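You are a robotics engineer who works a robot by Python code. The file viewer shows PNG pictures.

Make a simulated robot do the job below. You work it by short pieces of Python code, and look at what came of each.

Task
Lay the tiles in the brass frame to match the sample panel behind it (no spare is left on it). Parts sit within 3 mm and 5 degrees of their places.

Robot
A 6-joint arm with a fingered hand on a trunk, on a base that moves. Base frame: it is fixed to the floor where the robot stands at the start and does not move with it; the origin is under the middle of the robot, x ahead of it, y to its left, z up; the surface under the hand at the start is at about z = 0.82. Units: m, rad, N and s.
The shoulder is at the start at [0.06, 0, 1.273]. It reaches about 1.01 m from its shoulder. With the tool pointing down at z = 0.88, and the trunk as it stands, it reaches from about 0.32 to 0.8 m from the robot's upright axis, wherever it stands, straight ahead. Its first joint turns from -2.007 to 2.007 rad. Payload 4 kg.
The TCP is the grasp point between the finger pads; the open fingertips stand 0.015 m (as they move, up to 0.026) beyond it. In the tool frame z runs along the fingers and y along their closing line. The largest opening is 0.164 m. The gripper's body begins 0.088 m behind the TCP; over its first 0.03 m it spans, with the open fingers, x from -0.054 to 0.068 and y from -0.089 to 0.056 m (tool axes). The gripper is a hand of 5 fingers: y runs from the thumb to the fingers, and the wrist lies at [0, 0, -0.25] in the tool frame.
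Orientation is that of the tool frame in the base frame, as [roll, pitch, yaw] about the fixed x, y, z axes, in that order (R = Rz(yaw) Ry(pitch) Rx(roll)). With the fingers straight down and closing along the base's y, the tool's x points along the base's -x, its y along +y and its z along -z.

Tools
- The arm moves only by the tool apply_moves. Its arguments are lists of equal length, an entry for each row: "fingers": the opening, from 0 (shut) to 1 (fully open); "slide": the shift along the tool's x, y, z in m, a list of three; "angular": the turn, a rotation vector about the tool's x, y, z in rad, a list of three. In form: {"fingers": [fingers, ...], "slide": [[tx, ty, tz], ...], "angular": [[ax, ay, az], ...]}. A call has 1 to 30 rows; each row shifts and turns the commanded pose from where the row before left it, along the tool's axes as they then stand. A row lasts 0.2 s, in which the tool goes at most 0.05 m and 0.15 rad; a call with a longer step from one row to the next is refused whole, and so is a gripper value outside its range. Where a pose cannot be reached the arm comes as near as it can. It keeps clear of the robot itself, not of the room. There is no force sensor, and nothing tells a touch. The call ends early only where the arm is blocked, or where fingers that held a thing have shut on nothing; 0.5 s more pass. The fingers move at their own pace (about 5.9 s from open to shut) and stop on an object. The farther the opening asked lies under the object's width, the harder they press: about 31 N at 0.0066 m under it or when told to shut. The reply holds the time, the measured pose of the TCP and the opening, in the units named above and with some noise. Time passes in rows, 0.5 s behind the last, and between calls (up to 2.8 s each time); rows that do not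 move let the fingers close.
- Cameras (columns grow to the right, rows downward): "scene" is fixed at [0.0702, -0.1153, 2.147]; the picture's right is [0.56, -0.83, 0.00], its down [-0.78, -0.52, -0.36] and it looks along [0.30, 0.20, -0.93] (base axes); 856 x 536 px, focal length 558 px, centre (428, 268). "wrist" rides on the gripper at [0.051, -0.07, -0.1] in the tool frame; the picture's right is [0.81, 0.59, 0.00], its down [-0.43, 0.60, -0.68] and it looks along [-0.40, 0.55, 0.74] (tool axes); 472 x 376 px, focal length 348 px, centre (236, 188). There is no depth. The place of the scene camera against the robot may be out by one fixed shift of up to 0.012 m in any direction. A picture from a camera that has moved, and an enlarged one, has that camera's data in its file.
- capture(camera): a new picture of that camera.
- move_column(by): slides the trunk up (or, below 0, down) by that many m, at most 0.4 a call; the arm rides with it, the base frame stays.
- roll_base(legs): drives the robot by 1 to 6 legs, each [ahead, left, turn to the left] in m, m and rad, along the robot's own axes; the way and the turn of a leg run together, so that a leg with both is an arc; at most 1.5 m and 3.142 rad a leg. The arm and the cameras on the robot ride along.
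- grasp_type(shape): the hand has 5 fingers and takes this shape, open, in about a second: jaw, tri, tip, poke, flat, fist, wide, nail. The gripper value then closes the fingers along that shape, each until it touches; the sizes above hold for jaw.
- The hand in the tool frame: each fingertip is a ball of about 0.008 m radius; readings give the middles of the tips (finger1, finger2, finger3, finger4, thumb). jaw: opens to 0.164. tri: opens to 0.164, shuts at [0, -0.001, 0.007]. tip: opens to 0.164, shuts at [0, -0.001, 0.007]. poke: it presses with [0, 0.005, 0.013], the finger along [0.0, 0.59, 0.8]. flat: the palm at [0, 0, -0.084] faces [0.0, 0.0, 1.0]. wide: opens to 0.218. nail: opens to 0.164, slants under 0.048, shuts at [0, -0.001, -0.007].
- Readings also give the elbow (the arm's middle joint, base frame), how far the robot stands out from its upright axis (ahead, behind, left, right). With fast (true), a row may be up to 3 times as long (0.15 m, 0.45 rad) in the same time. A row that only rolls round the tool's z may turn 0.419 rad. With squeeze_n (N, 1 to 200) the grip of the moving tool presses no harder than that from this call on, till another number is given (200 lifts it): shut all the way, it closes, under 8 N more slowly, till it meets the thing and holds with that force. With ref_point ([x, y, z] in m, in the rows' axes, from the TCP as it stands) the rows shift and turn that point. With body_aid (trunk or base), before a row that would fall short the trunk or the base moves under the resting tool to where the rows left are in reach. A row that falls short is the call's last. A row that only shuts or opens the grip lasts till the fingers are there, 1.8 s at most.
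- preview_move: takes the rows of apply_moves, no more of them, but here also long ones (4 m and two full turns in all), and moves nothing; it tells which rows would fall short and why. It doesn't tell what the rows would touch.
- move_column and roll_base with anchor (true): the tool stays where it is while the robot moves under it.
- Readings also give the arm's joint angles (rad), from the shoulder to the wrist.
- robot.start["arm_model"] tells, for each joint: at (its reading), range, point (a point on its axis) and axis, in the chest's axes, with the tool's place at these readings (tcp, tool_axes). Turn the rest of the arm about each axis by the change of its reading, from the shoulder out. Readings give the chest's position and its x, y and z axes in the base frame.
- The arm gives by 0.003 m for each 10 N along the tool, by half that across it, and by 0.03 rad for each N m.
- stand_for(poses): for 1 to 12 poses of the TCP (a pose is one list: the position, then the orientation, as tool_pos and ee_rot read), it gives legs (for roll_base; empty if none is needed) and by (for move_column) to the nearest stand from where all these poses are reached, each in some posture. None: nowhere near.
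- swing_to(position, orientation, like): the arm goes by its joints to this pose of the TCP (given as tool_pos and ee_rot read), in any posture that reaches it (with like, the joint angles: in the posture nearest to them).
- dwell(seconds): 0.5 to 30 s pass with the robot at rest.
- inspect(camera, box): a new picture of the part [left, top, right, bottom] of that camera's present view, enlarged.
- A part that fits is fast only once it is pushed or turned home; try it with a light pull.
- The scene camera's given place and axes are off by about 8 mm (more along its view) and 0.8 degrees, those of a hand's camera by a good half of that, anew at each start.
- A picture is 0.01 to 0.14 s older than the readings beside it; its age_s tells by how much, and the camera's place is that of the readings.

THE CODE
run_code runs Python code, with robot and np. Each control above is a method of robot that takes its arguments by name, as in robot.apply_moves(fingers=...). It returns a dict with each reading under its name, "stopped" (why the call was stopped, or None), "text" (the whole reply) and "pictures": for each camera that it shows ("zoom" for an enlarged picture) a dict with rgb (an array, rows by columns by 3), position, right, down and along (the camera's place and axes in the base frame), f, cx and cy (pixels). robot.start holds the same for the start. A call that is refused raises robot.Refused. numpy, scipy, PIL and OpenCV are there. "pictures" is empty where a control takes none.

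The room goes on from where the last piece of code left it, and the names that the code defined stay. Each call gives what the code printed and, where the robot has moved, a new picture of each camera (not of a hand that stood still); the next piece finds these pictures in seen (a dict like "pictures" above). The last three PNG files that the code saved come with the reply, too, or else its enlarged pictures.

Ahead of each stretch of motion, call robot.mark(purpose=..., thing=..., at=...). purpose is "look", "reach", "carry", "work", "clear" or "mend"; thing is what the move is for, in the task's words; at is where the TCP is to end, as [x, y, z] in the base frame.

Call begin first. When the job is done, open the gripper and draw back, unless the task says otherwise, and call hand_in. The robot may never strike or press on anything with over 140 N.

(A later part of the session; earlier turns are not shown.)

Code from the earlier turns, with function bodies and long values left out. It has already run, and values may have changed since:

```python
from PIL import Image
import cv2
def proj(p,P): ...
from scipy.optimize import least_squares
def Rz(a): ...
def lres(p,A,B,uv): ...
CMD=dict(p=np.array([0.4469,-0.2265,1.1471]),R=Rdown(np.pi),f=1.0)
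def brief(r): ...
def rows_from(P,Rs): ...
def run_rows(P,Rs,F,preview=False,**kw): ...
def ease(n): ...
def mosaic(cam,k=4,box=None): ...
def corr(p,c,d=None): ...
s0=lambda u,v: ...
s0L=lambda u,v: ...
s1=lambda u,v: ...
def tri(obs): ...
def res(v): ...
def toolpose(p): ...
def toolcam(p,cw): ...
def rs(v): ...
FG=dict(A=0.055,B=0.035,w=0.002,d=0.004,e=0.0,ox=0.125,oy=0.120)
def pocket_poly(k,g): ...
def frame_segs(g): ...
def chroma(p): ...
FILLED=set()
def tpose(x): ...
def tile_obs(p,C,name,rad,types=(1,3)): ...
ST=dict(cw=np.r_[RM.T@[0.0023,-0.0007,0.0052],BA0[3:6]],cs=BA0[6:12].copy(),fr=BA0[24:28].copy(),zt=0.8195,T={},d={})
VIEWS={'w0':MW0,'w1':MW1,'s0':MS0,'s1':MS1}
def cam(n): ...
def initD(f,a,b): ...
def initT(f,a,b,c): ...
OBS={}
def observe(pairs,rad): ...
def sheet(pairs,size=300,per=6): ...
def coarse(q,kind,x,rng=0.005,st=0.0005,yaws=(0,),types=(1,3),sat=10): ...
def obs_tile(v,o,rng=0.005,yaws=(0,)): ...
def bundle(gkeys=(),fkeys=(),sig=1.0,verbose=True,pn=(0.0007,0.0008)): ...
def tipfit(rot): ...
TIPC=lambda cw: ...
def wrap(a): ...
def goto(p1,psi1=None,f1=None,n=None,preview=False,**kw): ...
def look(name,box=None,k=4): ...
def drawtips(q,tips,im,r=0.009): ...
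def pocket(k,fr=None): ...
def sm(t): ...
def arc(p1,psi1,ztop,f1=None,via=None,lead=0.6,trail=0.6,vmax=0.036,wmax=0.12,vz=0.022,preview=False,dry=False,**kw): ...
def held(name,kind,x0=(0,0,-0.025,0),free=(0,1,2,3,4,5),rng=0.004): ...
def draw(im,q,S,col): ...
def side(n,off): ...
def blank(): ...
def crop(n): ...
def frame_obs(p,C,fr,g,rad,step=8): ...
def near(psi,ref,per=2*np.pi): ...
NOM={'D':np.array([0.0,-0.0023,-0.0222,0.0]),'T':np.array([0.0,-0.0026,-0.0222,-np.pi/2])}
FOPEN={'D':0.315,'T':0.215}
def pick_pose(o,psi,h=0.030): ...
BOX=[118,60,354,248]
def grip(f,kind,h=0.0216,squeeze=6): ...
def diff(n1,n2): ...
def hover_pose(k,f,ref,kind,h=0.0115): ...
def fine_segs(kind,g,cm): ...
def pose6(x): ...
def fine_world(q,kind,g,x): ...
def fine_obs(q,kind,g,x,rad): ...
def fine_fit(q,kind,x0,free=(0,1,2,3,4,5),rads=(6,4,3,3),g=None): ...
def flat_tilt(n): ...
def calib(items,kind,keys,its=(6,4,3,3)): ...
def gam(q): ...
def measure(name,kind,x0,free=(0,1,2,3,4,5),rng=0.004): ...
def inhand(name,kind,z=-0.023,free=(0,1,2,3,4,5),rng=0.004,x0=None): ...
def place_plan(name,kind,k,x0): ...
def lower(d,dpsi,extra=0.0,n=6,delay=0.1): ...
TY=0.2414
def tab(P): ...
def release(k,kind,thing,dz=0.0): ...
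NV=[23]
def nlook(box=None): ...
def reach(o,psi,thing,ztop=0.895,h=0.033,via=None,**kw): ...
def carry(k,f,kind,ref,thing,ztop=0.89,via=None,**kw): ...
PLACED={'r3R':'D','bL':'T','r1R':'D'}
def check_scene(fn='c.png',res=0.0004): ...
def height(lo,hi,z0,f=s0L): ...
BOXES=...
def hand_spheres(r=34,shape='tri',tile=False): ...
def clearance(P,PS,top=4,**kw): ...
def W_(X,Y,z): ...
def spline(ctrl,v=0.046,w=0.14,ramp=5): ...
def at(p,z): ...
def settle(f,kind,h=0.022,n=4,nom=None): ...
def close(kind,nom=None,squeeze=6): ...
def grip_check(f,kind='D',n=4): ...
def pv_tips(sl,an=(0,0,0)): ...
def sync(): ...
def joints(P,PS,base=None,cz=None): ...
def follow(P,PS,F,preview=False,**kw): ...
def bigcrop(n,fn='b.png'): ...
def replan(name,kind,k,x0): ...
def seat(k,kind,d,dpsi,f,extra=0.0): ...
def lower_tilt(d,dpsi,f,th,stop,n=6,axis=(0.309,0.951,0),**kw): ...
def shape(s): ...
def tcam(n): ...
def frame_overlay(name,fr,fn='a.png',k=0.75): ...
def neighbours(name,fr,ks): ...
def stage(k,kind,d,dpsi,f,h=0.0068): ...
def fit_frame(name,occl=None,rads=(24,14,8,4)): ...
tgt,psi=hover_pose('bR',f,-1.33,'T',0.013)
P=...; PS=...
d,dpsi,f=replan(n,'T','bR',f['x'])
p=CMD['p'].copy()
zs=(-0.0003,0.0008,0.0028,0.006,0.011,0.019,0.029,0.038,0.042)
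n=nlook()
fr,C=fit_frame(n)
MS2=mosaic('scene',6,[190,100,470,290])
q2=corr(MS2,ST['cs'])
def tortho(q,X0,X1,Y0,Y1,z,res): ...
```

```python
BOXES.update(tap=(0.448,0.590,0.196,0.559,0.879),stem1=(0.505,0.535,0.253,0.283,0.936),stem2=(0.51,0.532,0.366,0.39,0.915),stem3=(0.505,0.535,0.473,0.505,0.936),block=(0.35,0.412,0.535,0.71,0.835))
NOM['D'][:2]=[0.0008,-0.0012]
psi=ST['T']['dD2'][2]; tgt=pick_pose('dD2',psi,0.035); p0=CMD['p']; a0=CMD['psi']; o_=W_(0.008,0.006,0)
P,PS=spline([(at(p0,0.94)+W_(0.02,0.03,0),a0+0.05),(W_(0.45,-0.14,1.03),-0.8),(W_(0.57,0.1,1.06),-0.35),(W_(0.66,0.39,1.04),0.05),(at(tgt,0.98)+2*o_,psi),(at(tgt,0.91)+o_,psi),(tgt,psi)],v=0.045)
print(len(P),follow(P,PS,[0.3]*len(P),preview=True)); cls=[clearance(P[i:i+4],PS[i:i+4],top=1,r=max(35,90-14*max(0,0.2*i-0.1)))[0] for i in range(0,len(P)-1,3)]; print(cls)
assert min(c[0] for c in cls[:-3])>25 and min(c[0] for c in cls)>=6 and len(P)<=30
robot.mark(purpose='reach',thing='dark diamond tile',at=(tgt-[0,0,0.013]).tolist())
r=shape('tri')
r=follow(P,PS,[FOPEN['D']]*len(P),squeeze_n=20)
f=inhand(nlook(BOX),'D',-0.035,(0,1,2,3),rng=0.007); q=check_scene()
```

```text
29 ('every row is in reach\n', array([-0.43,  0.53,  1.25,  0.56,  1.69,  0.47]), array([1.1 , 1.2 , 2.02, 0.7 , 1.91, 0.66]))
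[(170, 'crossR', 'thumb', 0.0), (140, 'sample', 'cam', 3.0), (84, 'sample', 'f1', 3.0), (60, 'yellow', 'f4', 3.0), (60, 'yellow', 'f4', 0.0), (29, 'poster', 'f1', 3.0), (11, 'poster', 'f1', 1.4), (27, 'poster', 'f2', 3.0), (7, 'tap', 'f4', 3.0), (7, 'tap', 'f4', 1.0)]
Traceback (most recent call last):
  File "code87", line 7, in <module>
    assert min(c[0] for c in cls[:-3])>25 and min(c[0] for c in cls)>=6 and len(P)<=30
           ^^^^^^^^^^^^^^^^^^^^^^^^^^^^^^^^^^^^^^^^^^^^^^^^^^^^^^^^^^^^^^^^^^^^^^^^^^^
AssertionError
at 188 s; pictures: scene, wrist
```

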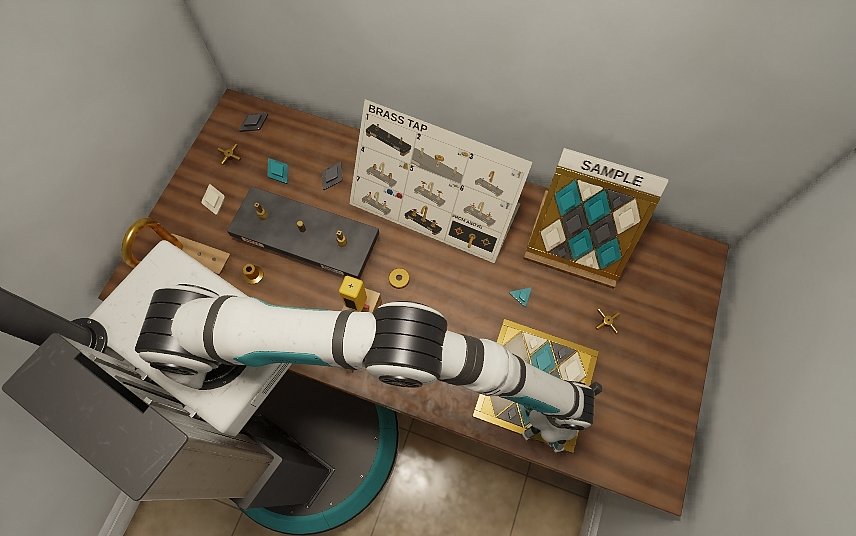

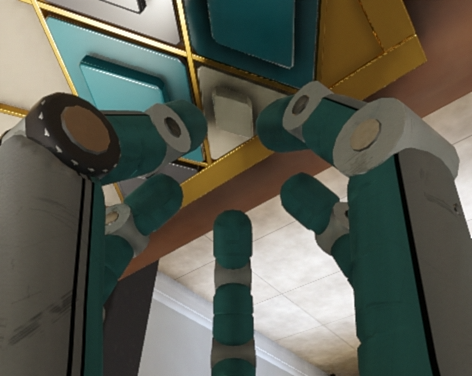

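```python
P,PS=spline([(at(p0,0.94)+W_(0.02,0.03,0),a0+0.05),(W_(0.45,-0.14,1.03),-0.8),(W_(0.545,0.1,1.06),-0.3),(W_(0.60,0.40,1.05),0.14),(at(tgt,0.99)+2*o_,psi),(at(tgt,0.91)+o_,psi),(tgt,psi)],v=0.046)
print(len(P),follow(P,PS,[0.3]*len(P),preview=True)); cls=[clearance(P[i:i+4],PS[i:i+4],top=1,r=max(35,90-14*max(0,0.2*i-0.1)))[0] for i in range(0,len(P)-1,3)]; print(cls)
assert min(c[0] for c in cls[:-3])>25 and min(c[0] for c in cls)>=6 and len(P)<=30
robot.mark(purpose='reach',thing='dark diamond tile',at=(tgt-[0,0,0.013]).tolist())
r=shape('tri')
r=follow(P,PS,[FOPEN['D']]*len(P),squeeze_n=20)
f=inhand(nlook(BOX),'D',-0.035,(0,1,2,3),rng=0.007); q=check_scene()
```

```text
29 ('every row is in reach\n', array([-0.45,  0.47,  1.25,  0.54,  1.66,  0.44]), array([1.1 , 1.2 , 2.13, 0.7 , 1.88, 0.66]))
[(170, 'crossR', 'thumb', 0.0), (139, 'sample', 'cam', 3.0), (84, 'sample', 'f1', 3.0), (42, 'yellow', 'f4', 3.0), (42, 'yellow', 'f4', 0.0), (64, 'poster', 'f1', 3.0), (56, 'poster', 'f1', 0.8), (27, 'poster', 'f2', 3.0), (7, 'tap', 'f4', 3.0), (7, 'tap', 'f4', 1.0)]
{'stopped': None, 'clock': 189.3, 'tool_pos': [0.3414, -0.2535, 0.8963], 'ee_rot': [3.141, 0.0, -1.363], 'opening': 0.1553, 'joint angles': [1.114, 1.187, 0.0, 1.25, 0.003, 0.703, 1.815], 'chest position': [0.0012, 0.3148, 1.3332]}
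tips [[104.5, -34.6, -3.7], [51.5, 72.3, 7.2], [-52.7, 72.2, 8.0], [-107.6, -35.6, -6.9], [0.0, -89.7, 7.1]] cmd [ 0.341  -0.2541  0.8956]
{'stopped': None, 'clock': 196.2, 'tool_pos': [0.6008, 0.5521, 0.8536], 'ee_rot': [-3.14, 0.001, 0.139], 'opening': 0.0554, 'joint angles': [-0.41, 1.19, 0.0, 1.398, 0.005, 0.553, 1.834], 'chest position': [0.0037, 0.3204, 1.3339]}
tips [[112.4, -37.8, -10.6], [20.9, 28.2, 5.9], [-20.2, 28.5, 5.3], [-111.9, -36.8, -10.3], [0.3, -34.6, 5.9]] cmd [0.6014 0.5525 0.8531]
w74 cam-derived tcp [0.601  0.5542 0.8531] minus cmd [-0.5  1.6 -0. ] [ 0.6  2.8 -1.8]
tile in hand [  1.1  -3.2 -34.9 -10.4   0.    0. ] 0.73 501 368
fine [  1.   -3.3 -34.8  -9.5  -1.   -2.6] 0.62 975 738
r3R off mm [ 0.7 -0. ] deg -0.4 0.35 232
bL off mm [-0.1  1.9] deg -0.0 0.13 142
r1R off mm [-0.8 -0.2] deg 0.1 0.28 223
r1M off mm [-0.3  0.7] deg 0.1 0.26 221
r2R off mm [-0.4 -0.9] deg 0.3 0.32 214
r3M off mm [0.6 0.7] deg 0.5 0.4 225
tL off mm [-0.1  0.5] deg 0.8 0.16 137
tR off mm [ 0.8 -0.2] deg -0.2 0.19 140
bR off mm [0.1 0.2] deg -0.9 0.18 150
at 196 s; pictures: scene, wrist, a.png, c.png
```

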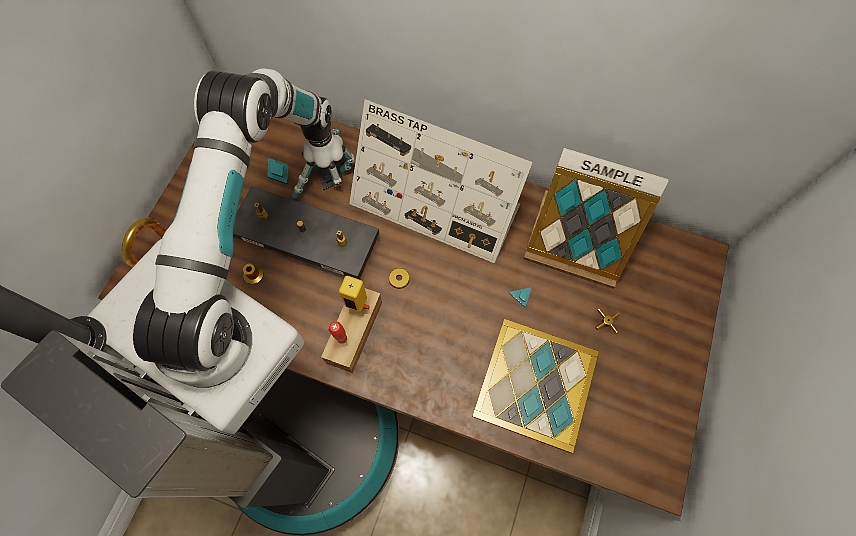

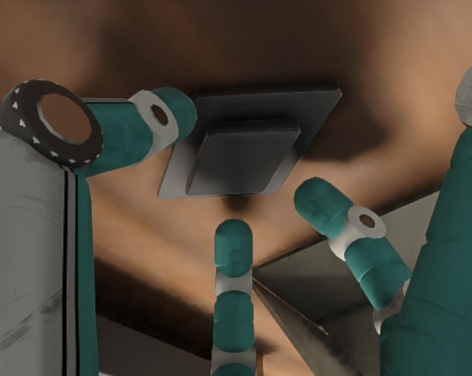

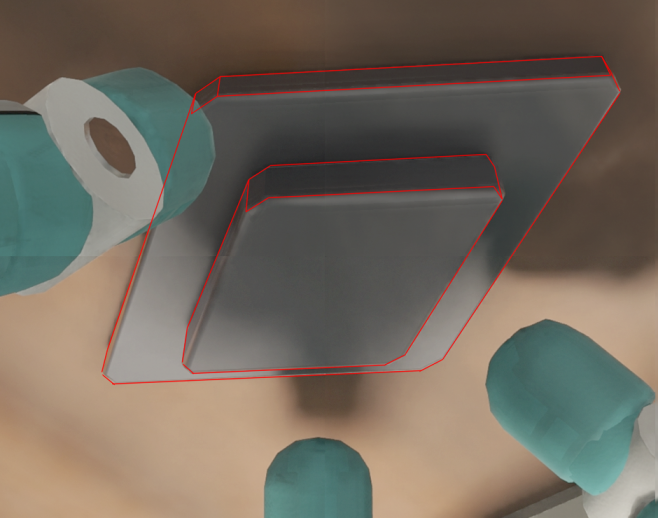

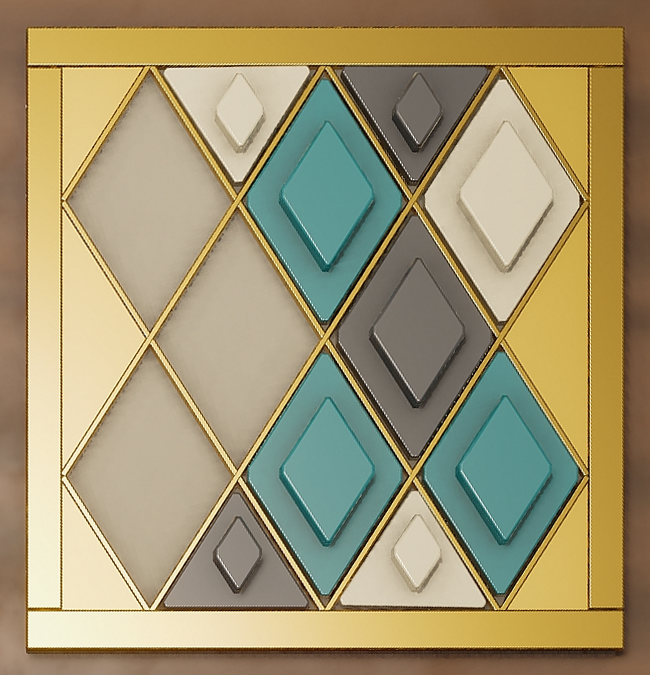

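```python
f=grip_check(f)
tgt,psi=hover_pose('r2L',f,0.24,'D',0.014); p0=CMD['p']; a0=CMD['psi']
P,PS=spline([(at(p0,0.91)+o_,a0),(at(p0,0.99)+2*o_,a0),(W_(0.60,0.40,1.05),a0),(W_(0.56,0.1,1.06),0.18),(W_(0.45,-0.17,1.02),psi),(at(tgt,0.94),psi),(tgt,psi)],v=0.044)
cl=clearance(P,PS,r=29,tile=True,top=5); print(len(P),cl); assert cl[0][0]>=5 and cl[1][0]>18
robot.mark(purpose='carry',thing='dark diamond tile',at=(tgt-[0,0,0.014]).tolist())
r=follow(P,PS,[0]*len(P))
d,dpsi,f=place_plan(nlook(),'D','r2L',f['x'])
```

```text
{'stopped': None, 'clock': 197.4, 'tool_pos': [0.6022, 0.5496, 0.8403], 'ee_rot': [-3.14, 0.001, 0.139], 'opening': 0.0554, 'joint angles': [-0.408, 1.222, 0.0, 1.375, 0.005, 0.546, 1.831], 'chest position': [0.0038, 0.3204, 1.3339]}
tips [[112.4, -37.8, -10.6], [20.9, 28.2, 5.9], [-20.2, 28.5, 5.3], [-111.9, -36.8, -10.3], [0.3, -34.6, 5.9]] cmd [0.6019 0.5505 0.8403]
w75 cam-derived tcp [0.6008 0.5524 0.8419] minus cmd [-1.1  1.9  1.6] [-0.7  4.6 -1.2]
tile in hand [  0.6  -1.6 -22.4 -11.7   0.    0. ] 0.74 530 386
fine [  0.5  -1.6 -22.1  -8.9   0.   -4.6] 0.66 955 686
{'stopped': None, 'clock': 199.0, 'tool_pos': [0.6014, 0.5516, 0.84], 'ee_rot': [-3.14, -0.001, 0.139], 'opening': 0.043, 'joint angles': [-0.408, 1.22, 0.0, 1.377, 0.005, 0.545, 1.833], 'chest position': [0.0036, 0.3204, 1.3339]}
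tips [[102.2, -33.4, -2.3], [17.9, 23.1, 7.6], [-16.9, 22.2, 7.1], [-102.5, -33.1, -0.8], [1.1, -29.1, 5.7]] cmd [0.6019 0.5505 0.8403]
w76 cam-derived tcp [0.6007 0.5516 0.8416] minus cmd [-1.2  1.2  1.2] [ 0.7  2.6 -1.2]
tile in hand [  0.7  -1.2 -23.2 -12.4  -6.8   4.2] 0.71 486 364
fine [  0.8  -1.  -22.6  -4.2   2.6  -8.8] 0.61 885 660
29 [(7, 'tap', 'f4', 0.0), (21, 'poster', 'palm', 0.0), (30, 'yellow', 'f4', 14.4), (39, 'wallB', 'f1', 2.9), (70, 'stem3', 'f4', 0.0)]
{'stopped': None, 'clock': 205.7, 'tool_pos': [0.4088, -0.1639, 0.8663], 'ee_rot': [-3.141, 0.002, 0.242], 'opening': 0.0431, 'joint angles': [0.941, 1.168, 0.0, 1.398, -0.005, 0.574, 0.389], 'chest position': [0.003, 0.3148, 1.3344]}
tips [[99.8, -33.4, 0.3], [17.9, 23.1, 7.6], [-16.9, 22.2, 7.1], [-88.3, -29.8, 5.0], [1.1, -29.1, 5.7]] cmd [ 0.4092 -0.164   0.8674]
w77 cam-derived tcp [ 0.4082 -0.1627  0.8682] minus cmd [-1.   1.3  0.8] [-2.3  3.4 -1.9]
tile in hand [  0.6  -1.5 -23.8  -1.4 -20.    4.8] 1.05 466 301
fine [  0.9  -1.1 -23.1  11.4  -6.1 -16.5] 0.8 892 563
frame minus map [-0.3 -1.4  0.9 -0.6] sd [0.06 0.03 0.05 0.5 ] n 304 311 med 0.53
to seat: d mm [  0.9  -2.2 -13.1] dpsi -0.0142
at 206 s; pictures: scene, wrist, a.png
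```

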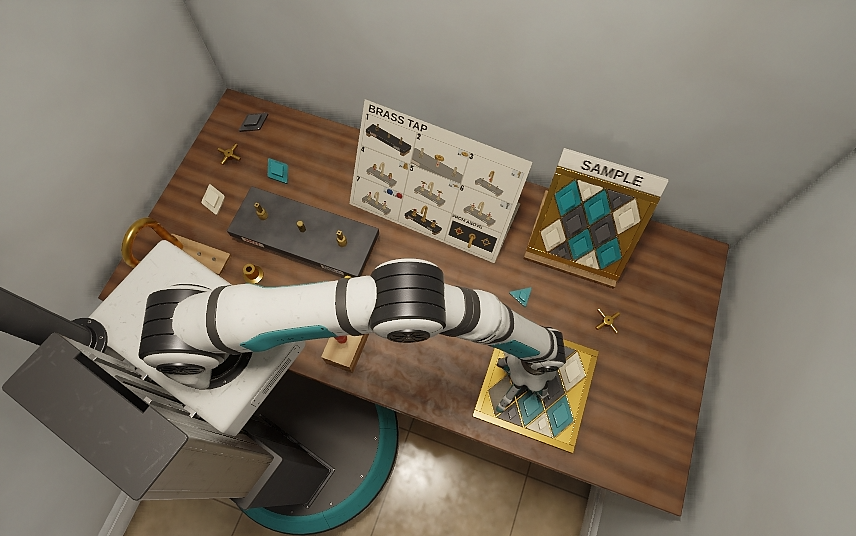

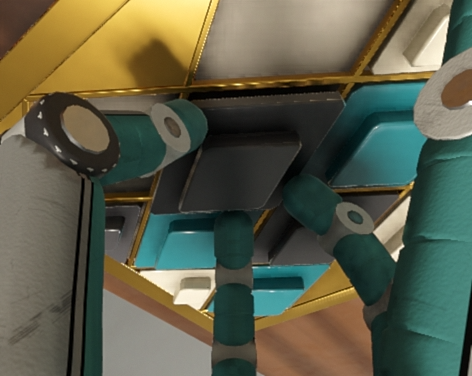

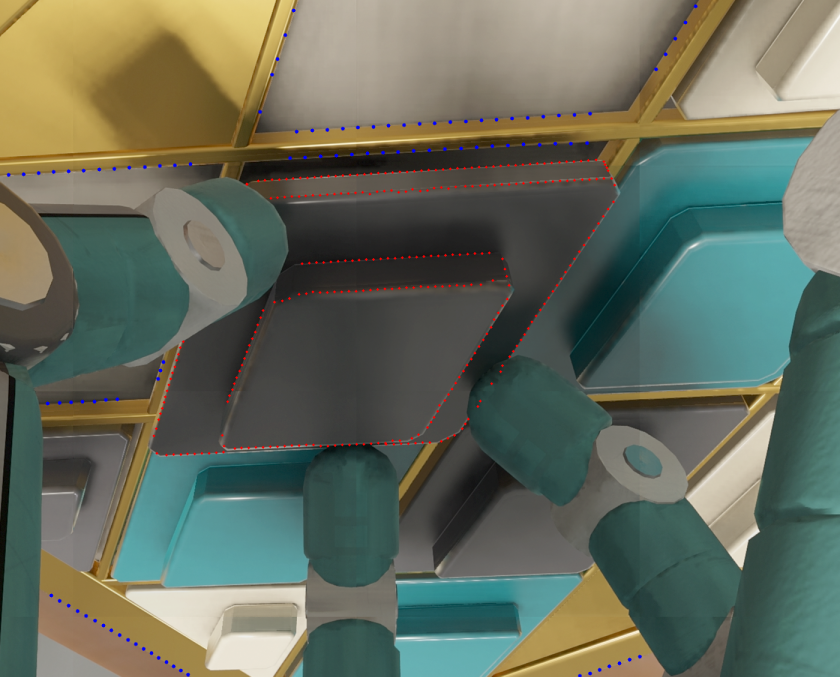

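```python
d,dpsi,f=stage('r2L','D',d,-0.006,f,0.008)
assert np.linalg.norm(d[:2])<0.0016
r=lower(d+[0,0,0.0006],dpsi/2 if abs(dpsi)>0.012 else 0,n=4,delay=0.1); FILLED.add('r2L'); n=nlook(); d,dpsi,f=replan(n,'D','r2L',f['x']); blank()
```

```text
{'stopped': None, 'clock': 207.0, 'tool_pos': [0.4097, -0.1656, 0.8632], 'ee_rot': [-3.141, 0.002, 0.242], 'opening': 0.0431, 'joint angles': [0.941, 1.183, 0.0, 1.382, -0.005, 0.576, 0.387], 'chest position': [0.003, 0.3147, 1.3344]}
tips [[99.8, -33.4, 0.3], [17.9, 23.1, 7.6], [-16.9, 22.2, 7.1], [-88.3, -29.8, 5.0], [1.1, -29.1, 5.7]] cmd [ 0.4101 -0.1662  0.8623]
w78 cam-derived tcp [ 0.4085 -0.1656  0.8635] minus cmd [-1.5  0.5  1.2] [-1.9  3.8  4.7]
tile in hand [  0.9  -1.  -23.   -9.8 -10.   10.8] 0.96 463 310
fine [  1.   -0.7 -22.4  -0.8   2.1  -2.2] 0.5 902 649
frame minus map [ 0.6 -0.3  1.9 -4.7] sd [0.06 0.04 0.06 0.6 ] n 197 229 med 0.51
to seat: d mm [ 1.6  1.5 -8. ] dpsi -0.0067
Traceback (most recent call last):
  File "code90", line 3, in <module>
    assert np.linalg.norm(d[:2])<0.0016
           ^^^^^^^^^^^^^^^^^^^^^^^^^^^^
AssertionError
at 207 s; pictures: scene, wrist, a.png
```

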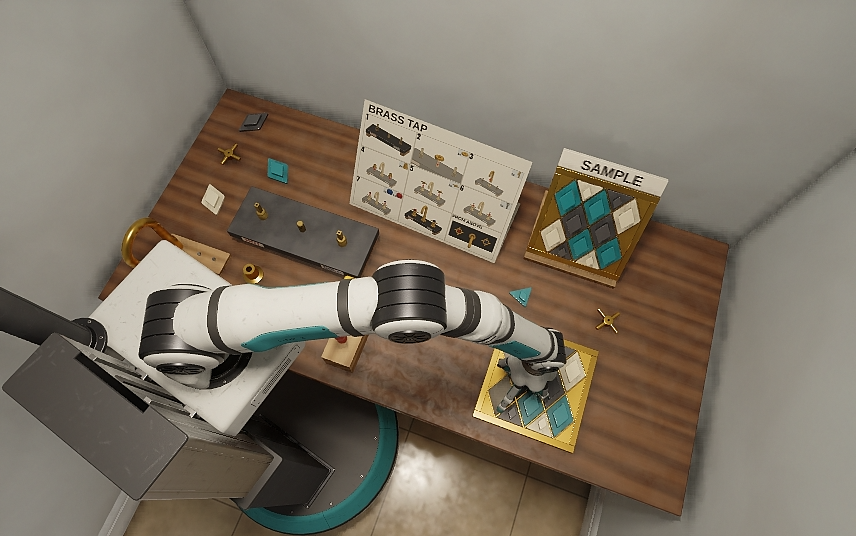

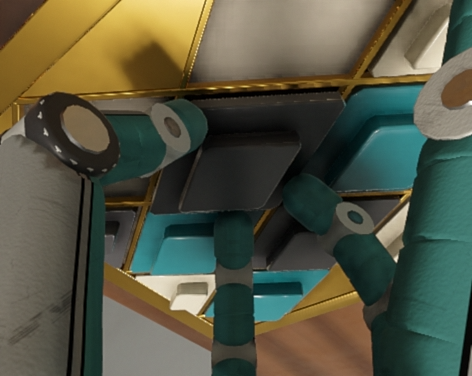

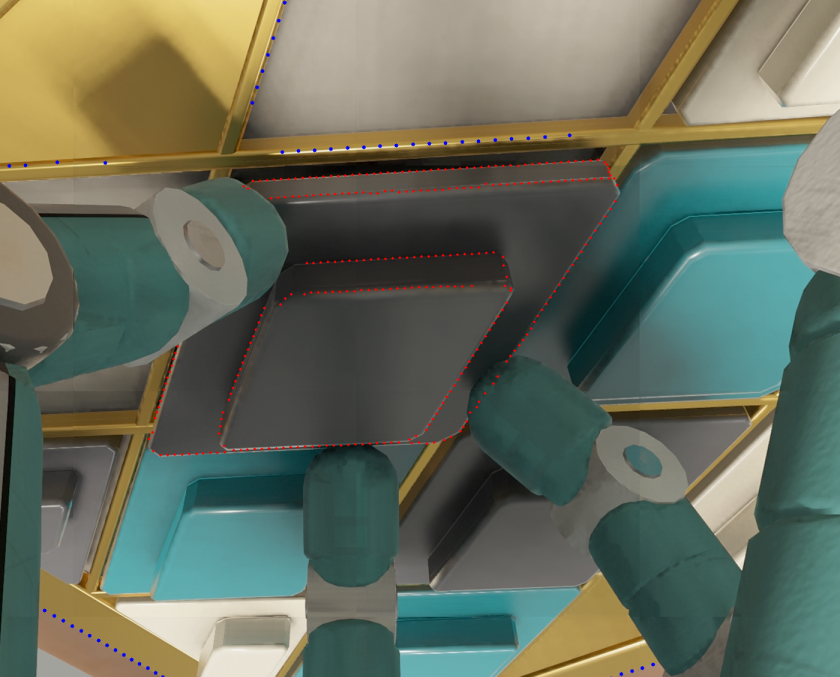

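```python
def fit_frame(name,occl=None):
    p=VIEWS[name]; C=corr(p,ST['cw']); m=p['mask'].astype(np.uint8).copy()
    if occl is not None:
        h=cv2.convexHull(proj(occl['q'],occl['S'].reshape(-1,3)).astype(np.int32)); cv2.fillPoly(m,[h],1); cv2.polylines(m,[h],True,1,24)
    a=cv2.blur(p['rgb'],(5,5)).astype(int); m|=cv2.dilate((a[...,1]>a[...,0]+8).astype(np.uint8),np.ones((15,15),np.uint8))
    C['mask']=m>0; S0_=frame_segs(FG)[0]; best=None
    for st in [np.zeros(4)]+[s*0.0015*np.eye(4)[i] for i in range(3) for s in(1,-1)]:
        fr=ST['fr']+st
        for rad in(24,14,8,4):
            i,uv=frame_obs(p,C,fr,FG,rad); s=max(1,rad/4)
            def err(v): S=S0_@Rz(v[3]).T+v[:3]; return lres(C,S[i,0],S[i,1],uv)
            def res(v): e=err(v); return np.r_[0.5*np.sign(e)*np.sqrt(np.log1p((e/s)**2)),(v-ST['fr'])/[0.002,0.002,0.001,0.005]]
            fr=least_squares(res,fr,x_scale=1e-3).x
        e=err(fr); ok=abs(e)<2.5
        if best is None or ok.sum()>best[0]: best=(ok.sum(),fr,i[ok],uv[ok],np.median(abs(e)))
    fr=best[1]; OBS[name,'F']=best[2:4]
    print('frame minus map',((fr-ST['fr'])*1e3).round(1),'n',best[0],'med',best[4].round(2)); return fr,C
n=f'w{NV[0]}'; d,dpsi,f=place_plan(n,'D','r2L',f['x'])
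assert np.linalg.norm(d[:2])<0.0014
r=lower(d+[0,0,0.0007],dpsi/2 if abs(dpsi)>0.012 else 0,n=4,delay=0.1); FILLED.add('r2L'); n=nlook(); d,dpsi,f=replan(n,'D','r2L',f['x']); blank()
```

```text
tile in hand [  0.9  -0.9 -22.8  -3.8  -1.4   3.3] 0.54 437 314
fine [  1.   -0.8 -22.4  -0.8   1.3  -2.1] 0.49 906 664
frame minus map [-1.  -2.7  0.6  0.7] n 303 med 0.57
to seat: d mm [-0.2 -1.  -9.3] dpsi -0.0014
{'stopped': None, 'clock': 208.2, 'tool_pos': [0.4104, -0.1661, 0.8544], 'ee_rot': [-3.141, 0.002, 0.242], 'opening': 0.0429, 'joint angles': [0.941, 1.204, 0.0, 1.363, -0.005, 0.574, 0.387], 'chest position': [0.0029, 0.3149, 1.3344]}
tips [[99.8, -33.4, 0.3], [17.9, 23.1, 7.6], [-16.9, 22.2, 7.1], [-88.3, -29.8, 5.0], [1.1, -29.1, 5.7]] cmd [ 0.4098 -0.1671  0.8537]
w79 cam-derived tcp [ 0.4083 -0.1657  0.8539] minus cmd [-1.5  1.4  0.3] [-0.6  2.7  3.8]
fine [  0.8  -0.8 -22.7  -1.5  -0.7  -0.1] 0.54 705
frame minus map [-1.6 -1.5 -1.7 -0.4] n 246 med 0.72
to seat: d mm [-0.4  0.4 -1.8] dpsi -0.0008
at 208 s; pictures: scene, wrist, b.png, a.png
```

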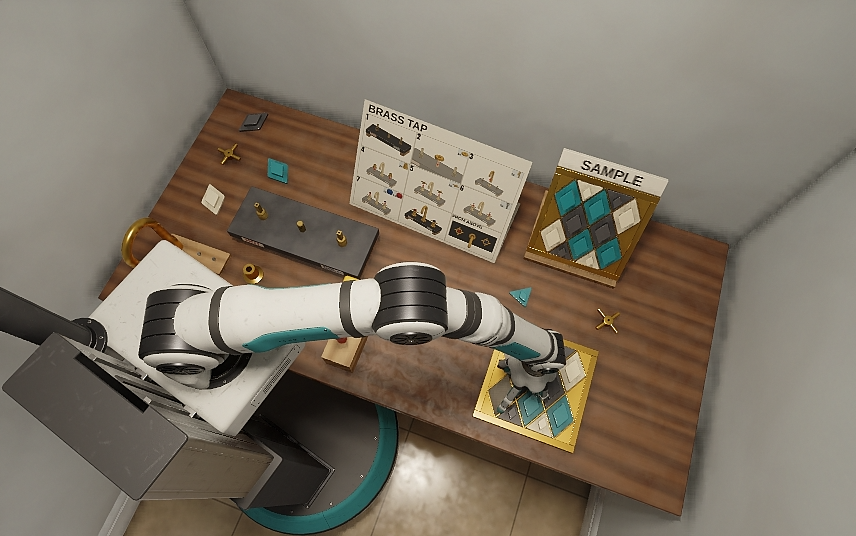

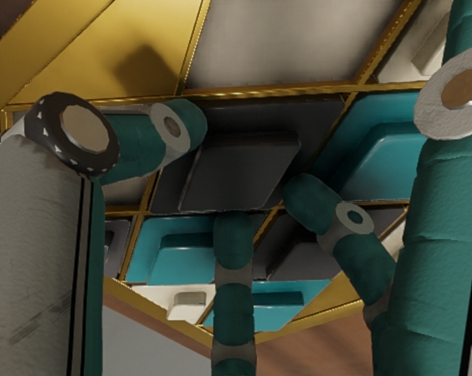

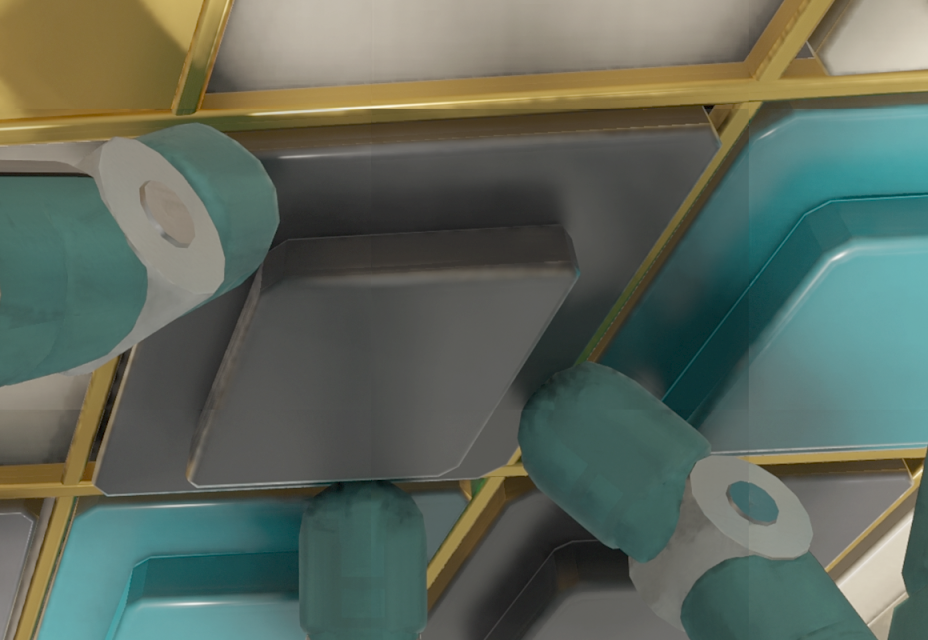

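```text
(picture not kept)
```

```python
psi=ST['T']['wD1'][2]; tgt=pick_pose('wD1',psi,0.035); p0=CMD['p']; a0=CMD['psi']
P,PS=spline([(at(p0,0.94),a0),(W_(0.45,-0.17,1.02),a0+0.05),(W_(0.575,0.1,1.065),0.45),(W_(0.56,0.45,1.04),0.75),(at(tgt,1.0),psi),(at(tgt,0.92),psi),(tgt,psi)],v=0.0465)
cl=clearance(P,PS,r=35,top=6); print(len(P),cl,follow(P,PS,[0.3]*len(P),preview=True)); assert cl[0][0]>=10 and len(P)<=30
release('r2L','D','dark diamond tile'); PLACED['r2L']='D'
robot.mark(purpose='reach',thing='white diamond tile',at=(tgt-[0,0,0.013]).tolist())
r=follow(P,PS,[CMD['f']]*4+[FOPEN['D']]*(len(P)-4))
f=inhand(nlook(BOX),'D',-0.035,(0,1,2,3),rng=0.007); q=check_scene()
```

```text
31 [(21, 'block', 'f4', 30.0), (22, 'wallL', 'cam', 30.0), (33, 'yellow', 'f4', 13.2), (34, 'spout', 'f4', 30.0), (36, 'tap', 'f3', 30.0), (53, 'crossL', 'f2', 30.0)] ('every row is in reach\n', array([-1.  ,  0.47,  1.37,  0.45,  0.39,  0.43]), array([0.94, 1.2 , 2.15, 0.63, 1.65, 0.64]))
Traceback (most recent call last):
  File "code92", line 4, in <module>
    cl=clearance(P,PS,r=35,top=6); print(len(P),cl,follow(P,PS,[0.3]*len(P),preview=True)); assert cl[0][0]>=10 and len(P)<=30
                                                                                                   ^^^^^^^^^^^^^^^^^^^^^^^^^^^
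AssertionError
at 208 s; pictures: scene, wrist
```

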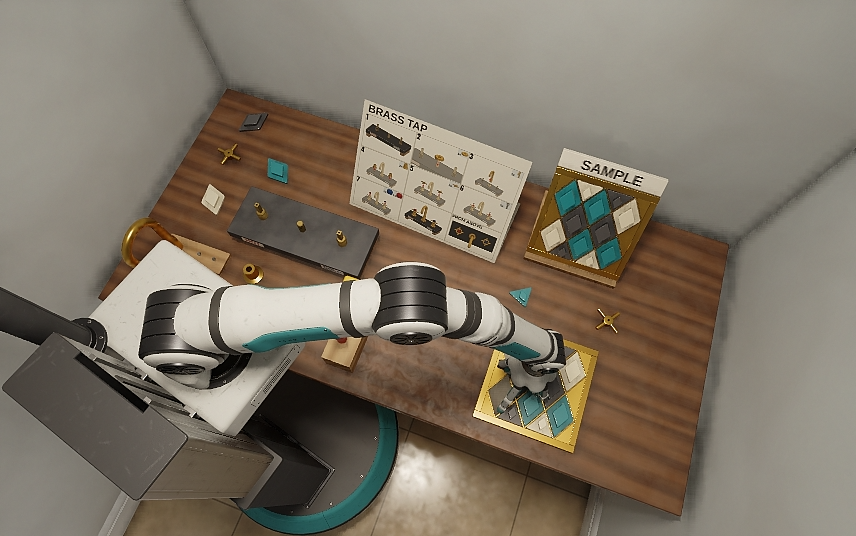

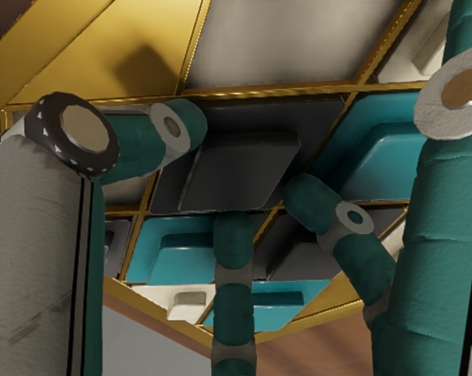

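```python
P,PS=spline([(at(p0,0.94),a0),(W_(0.45,-0.17,1.02),a0+0.05),(W_(0.575,0.1,1.065),0.45),(W_(0.56,0.45,1.04),0.75),(at(tgt,1.0),psi),(at(tgt,0.92),psi),(tgt,psi)],v=0.0485)
print(len(P),np.linalg.norm(np.diff(P,axis=0),axis=1).max()); assert len(P)<=30
release('r2L','D','dark diamond tile'); PLACED['r2L']='D'
robot.mark(purpose='reach',thing='white diamond tile',at=(tgt-[0,0,0.013]).tolist())
r=follow(P,PS,[CMD['f']]*4+[FOPEN['D']]*(len(P)-4))
f=inhand(nlook(BOX),'D',-0.035,(0,1,2,3),rng=0.007); q=check_scene()
```

```text
30 0.047348502156385794
{'stopped': None, 'clock': 208.9, 'tool_pos': [0.4098, -0.1673, 0.8546], 'ee_rot': [3.141, 0.002, 0.242], 'opening': 0.0458, 'joint angles': [0.941, 1.204, 0.0, 1.36, -0.005, 0.574, 0.387], 'chest position': [0.003, 0.3149, 1.3344]}
tips [[109.3, -35.2, -7.6], [18.3, 23.5, 6.4], [-17.8, 23.6, 6.0], [-107.2, -35.2, -5.0], [0.2, -31.7, 6.7]] cmd [ 0.4098 -0.1671  0.8537]
{'stopped': None, 'clock': 215.4, 'tool_pos': [0.3629, 0.7738, 0.8537], 'ee_rot': [-3.14, 0.0, 0.905], 'opening': 0.0536, 'joint angles': [-0.99, 1.121, 0.0, 1.574, 0.002, 0.445, 1.653], 'chest position': [0.0017, 0.3207, 1.3341]}
tips [[110.7, -35.9, -9.5], [21.1, 28.5, 7.4], [-21.4, 28.0, 7.1], [-113.6, -36.0, -10.9], [-0.2, -35.4, 6.7]] cmd [0.3624 0.772  0.8531]
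w80 cam-derived tcp [0.3614 0.7756 0.8531] minus cmd [-1.   3.7 -0. ] [-0.5 -1.4 -3.8]
tile in hand [ -1.6  -4.6 -34.8   5.6   0.    0. ] 0.68 522 359
fine [ -1.6  -4.7 -34.6   6.7   1.4   0.5] 0.56 931 660
r3R off mm [ 0.7 -0. ] deg -0.4 0.37 232
bL off mm [-0.1  1.9] deg -0.0 0.12 142
r1R off mm [-0.8 -0.2] deg 0.1 0.28 223
r1M off mm [ 0.7 -0.2] deg 0.4 0.36 221
r2R off mm [-0.3 -0.9] deg 0.3 0.29 215
r3M off mm [-1.2 -0.5] deg 0.1 0.49 223
tL off mm [-0.1  0.5] deg 0.8 0.17 137
tR off mm [ 0.8 -0.2] deg -0.2 0.2 140
bR off mm [0.1 0.1] deg -0.9 0.19 150
r2L off mm [ 0.8 -0.2] deg -0.0 0.21 224
at 215 s; pictures: scene, wrist, a.png, c.png
```

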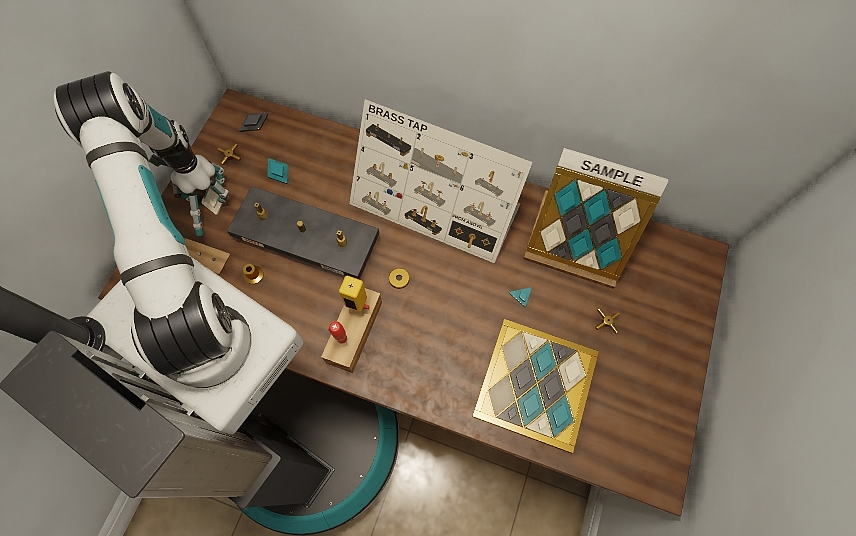

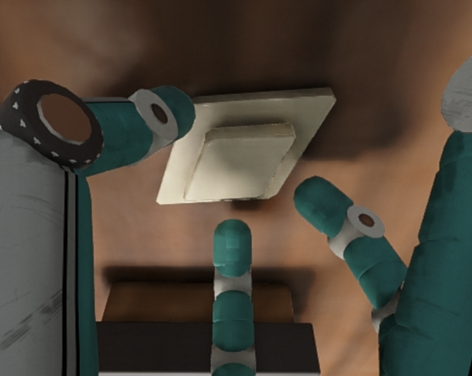

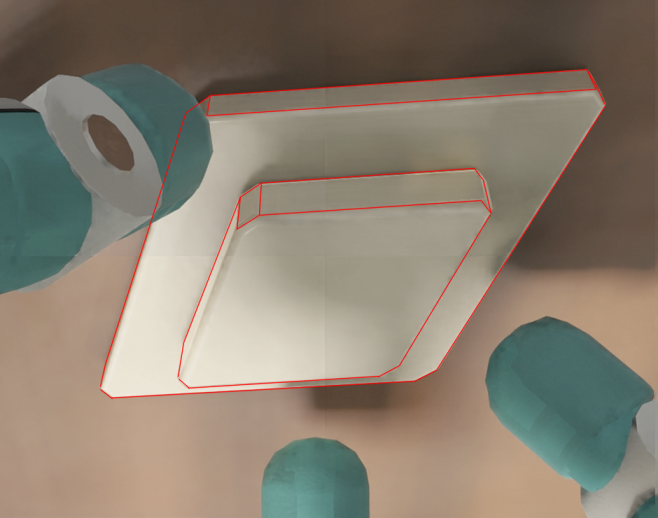

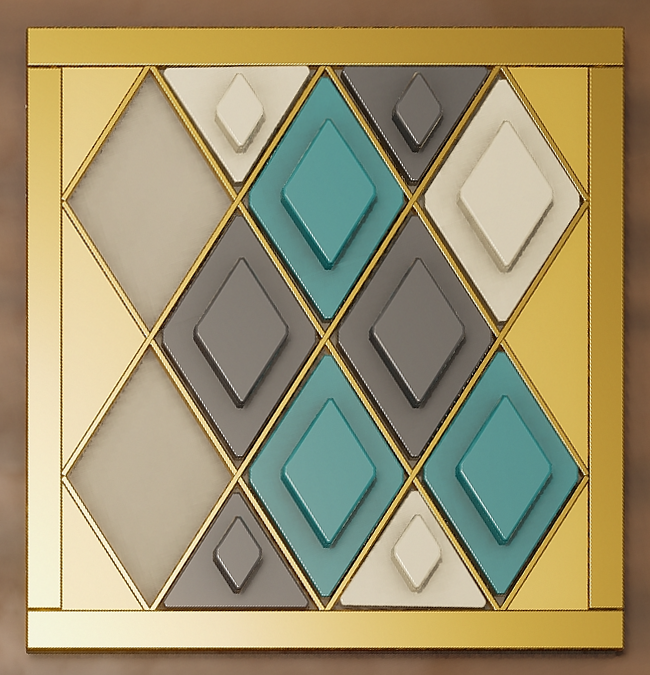

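```python
f=grip_check(f,n=5)
tgt,psi=hover_pose('r3L',f,3.38,'D',0.015); p0=CMD['p']; a0=CMD['psi']
P,PS=spline([(at(p0,0.92),a0),(at(p0,1.0),a0),(W_(0.57,0.45,1.04),1.45),(W_(0.585,0.08,1.06),2.35),(W_(0.42,-0.16,1.01),3.2),(at(tgt,0.94),psi),(tgt,psi)],v=0.0495,w=0.148,ramp=4.5)
cl=clearance(P,PS,r=29,tile=True,top=6); print(len(P),cl,follow(P,PS,[0]*len(P),preview=True),np.linalg.norm(np.diff(P,axis=0),axis=1).max(),np.abs(np.diff(PS)).max())
```

```text
{'stopped': None, 'clock': 217.5, 'tool_pos': [0.3639, 0.7684, 0.84], 'ee_rot': [3.141, -0.001, 0.903], 'opening': 0.054, 'joint angles': [-0.979, 1.145, 0.0, 1.571, 0.003, 0.422, 1.642], 'chest position': [0.0018, 0.3206, 1.3341]}
tips [[110.7, -35.9, -9.5], [21.1, 28.5, 7.4], [-21.4, 28.0, 7.1], [-113.6, -36.0, -10.9], [-0.2, -36.5, 6.4]] cmd [0.3637 0.7679 0.8405]
w81 cam-derived tcp [0.3631 0.77   0.8418] minus cmd [-0.6  2.1  1.3] [ 0.1 -1.1 -4.2]
tile in hand [  2.5   0.8 -21.7  11.2   0.    0. ] 0.63 578 429
fine [  2.5   0.5 -21.7  13.2   0.8   0.7] 0.62 1021 709
{'stopped': None, 'clock': 219.4, 'tool_pos': [0.3635, 0.7676, 0.8419], 'ee_rot': [3.141, -0.001, 0.902], 'opening': 0.0394, 'joint angles': [-0.981, 1.141, 0.0, 1.571, 0.002, 0.426, 1.642], 'chest position': [0.0014, 0.3202, 1.3341]}
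tips [[99.8, -33.0, 0.1], [18.3, 25.2, 6.5], [-16.4, 21.6, 7.7], [-99.4, -32.0, -0.1], [0.4, -30.4, 7.3]] cmd [0.3637 0.7679 0.8405]
w82 cam-derived tcp [0.3639 0.7685 0.8419] minus cmd [0.2 0.5 1.4] [-1.1 -1.1 -4.8]
tile in hand [  2.7  -0.4 -23.5  19.8  -4.9  -5.8] 0.78 535 377
fine [  2.8  -0.4 -23.1  25.8  -0.5 -13.2] 0.51 980 737
30 [(12, 'block', 'f4', 0.0), (27, 'wallL', 'cam', 0.0), (35, 'tap', 'f3', 0.2), (38, 'spout', 'f4', 0.0), (38, 'yellow', 'f1', 17.3), (49, 'crossL', 'f1', 0.0)] ('every row is in reach\n', array([-0.98,  0.49,  1.57,  0.43, -2.8 ,  0.44]), array([1.  , 1.15, 2.12, 0.58, 1.64, 0.59])) 0.04789812948275409 0.1252601194041798
at 219 s; pictures: scene, wrist, a.png
```

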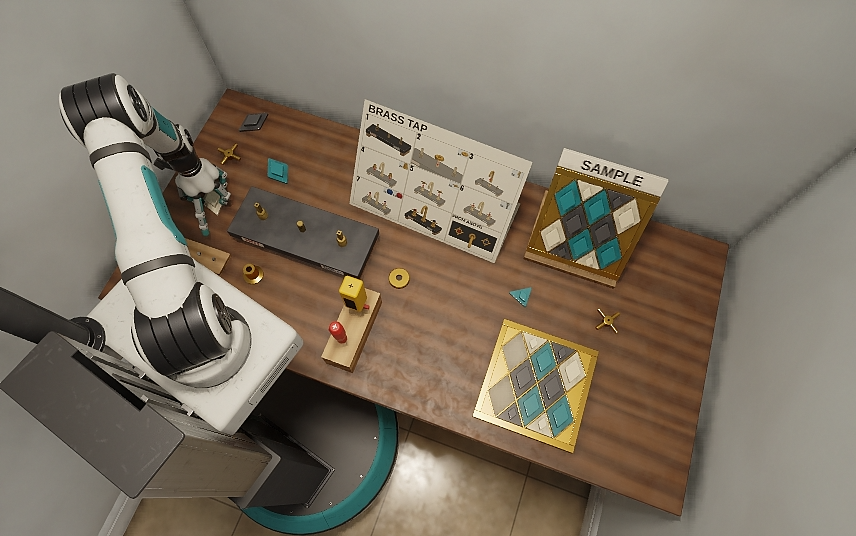

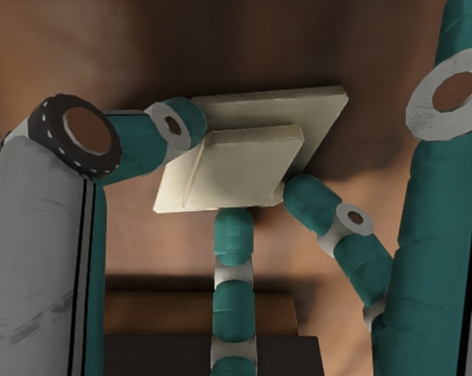

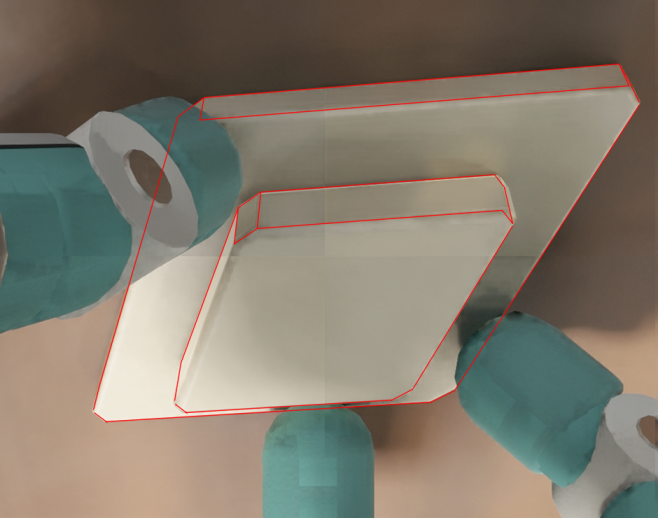

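```python
robot.mark(purpose='carry',thing='white diamond tile',at=(tgt-[0,0,0.015]).tolist())
r=follow(P,PS,[0]*len(P))
n=nlook(); d,dpsi,f=place_plan(n,'D','r3L',f['x'])
fr,C=fit_frame(n,f); frame_overlay(n,fr,'b.png',k=0.6)
```

```text
{'stopped': None, 'clock': 226.4, 'tool_pos': [0.3511, -0.143, 0.8697], 'ee_rot': [3.14, 0.003, -2.926], 'opening': 0.0394, 'joint angles': [1.007, 1.079, 0.0, 1.607, 0.01, 0.456, -2.805], 'chest position': [0.0031, 0.3156, 1.3332]}
tips [[99.7, -33.0, -0.1], [17.0, 25.3, 7.1], [-16.4, 21.6, 7.7], [-89.2, -28.0, 5.0], [0.1, -29.8, 6.8]] cmd [ 0.3512 -0.1436  0.8689]
w83 cam-derived tcp [ 0.352  -0.1404  0.8702] minus cmd [0.8 3.2 1.4] [ 2.1 -4.4  0. ]
tile in hand [  2.6  -0.5 -23.6   6.1  -2.6   4.6] 0.86 517 341
fine [  2.7  -0.3 -23.1  13.8   5.7  -8.1] 0.5 936 708
frame minus map [ 0.7  1.2  0.1 -2.3] n 232 med 0.44
to seat: d mm [  0.   -1.5 -15.9] dpsi 0.0097
frame minus map [ 0.7  1.2  0.1 -2.3] n 232 med 0.44
at 226 s; pictures: scene, wrist, a.png, b.png
```

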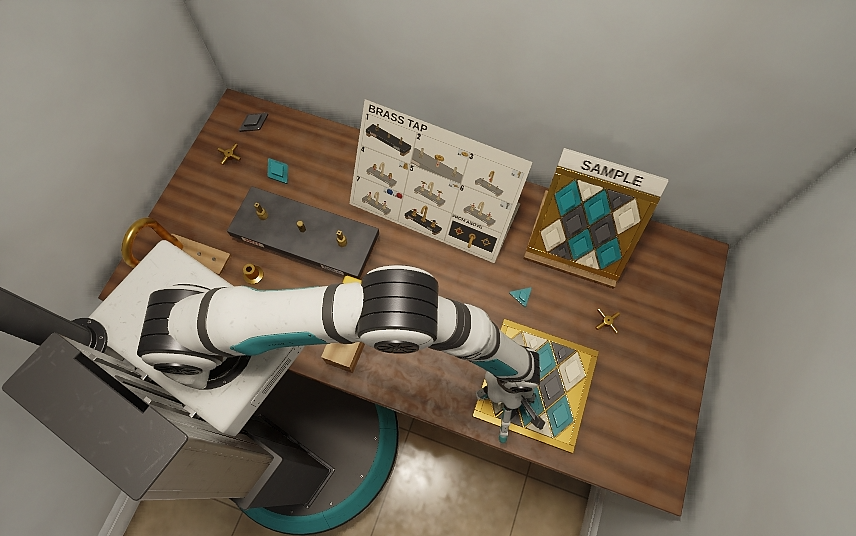

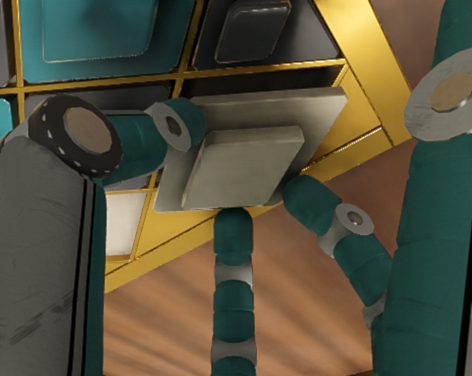

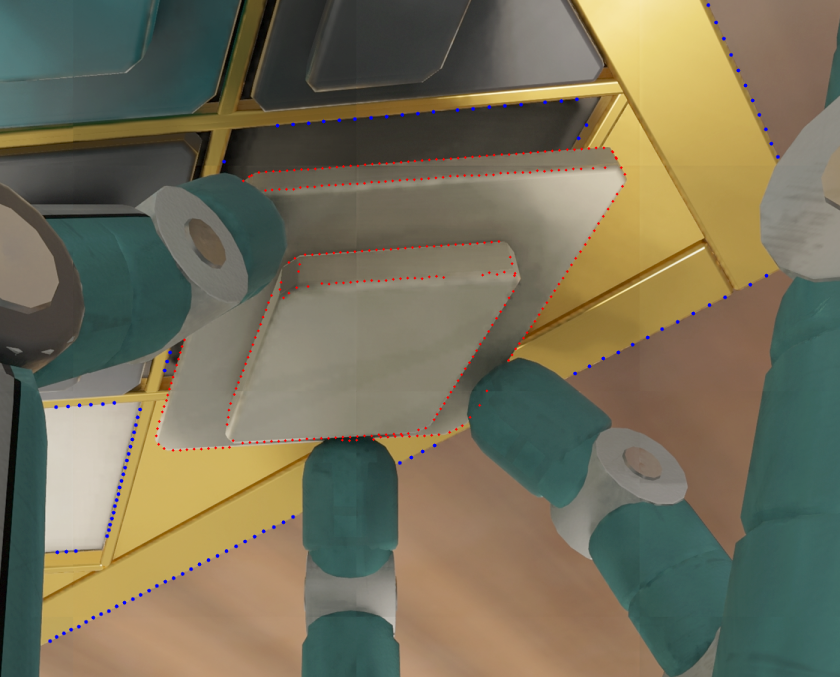

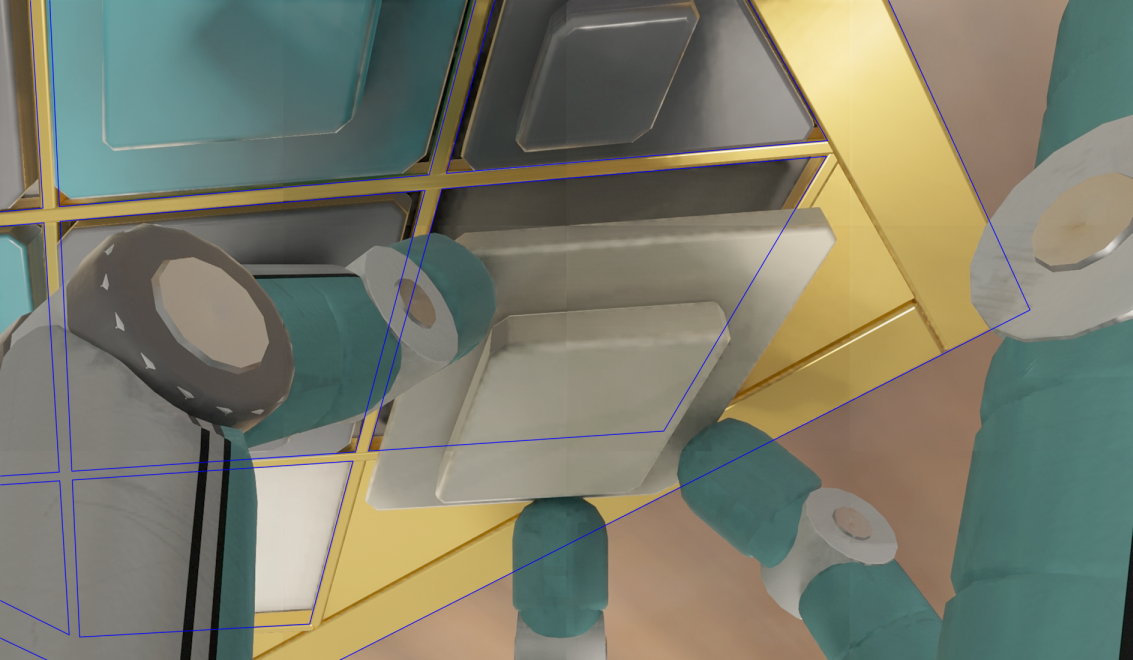

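```python
import inspect as _i
robot.mark(purpose='carry',thing='white diamond tile',at=(CMD['p']+d).tolist())
d,dpsi,f=stage('r3L','D',d,dpsi,f,0.008)
```

```text
{'stopped': None, 'clock': 227.4, 'tool_pos': [0.35, -0.144, 0.8614], 'ee_rot': [3.137, 0.005, -2.918], 'opening': 0.0394, 'joint angles': [1.009, 1.1, 0.0, 1.588, 0.01, 0.454, -2.815], 'chest position': [0.003, 0.3155, 1.3332]}
tips [[99.7, -33.0, -0.1], [17.0, 25.3, 7.1], [-16.4, 21.6, 7.7], [-89.2, -28.0, 5.0], [0.1, -29.8, 6.8]] cmd [ 0.3512 -0.1452  0.861 ]
w84 cam-derived tcp [ 0.3501 -0.1433  0.8624] minus cmd [-1.1  1.9  1.4] [ 4.9 -0.3 -0.5]
tile in hand [  2.6  -0.5 -23.6   6.8  -3.    4.9] 0.8 525 372
fine [  2.7  -0.3 -23.1  14.1   5.3  -7.4] 0.43 961 755
frame minus map [-0.5 -0.   0.1 -3.4] n 226 med 0.48
to seat: d mm [ 0.9  0.2 -8. ] dpsi -0.001
at 227 s; pictures: scene, wrist, a.png
```

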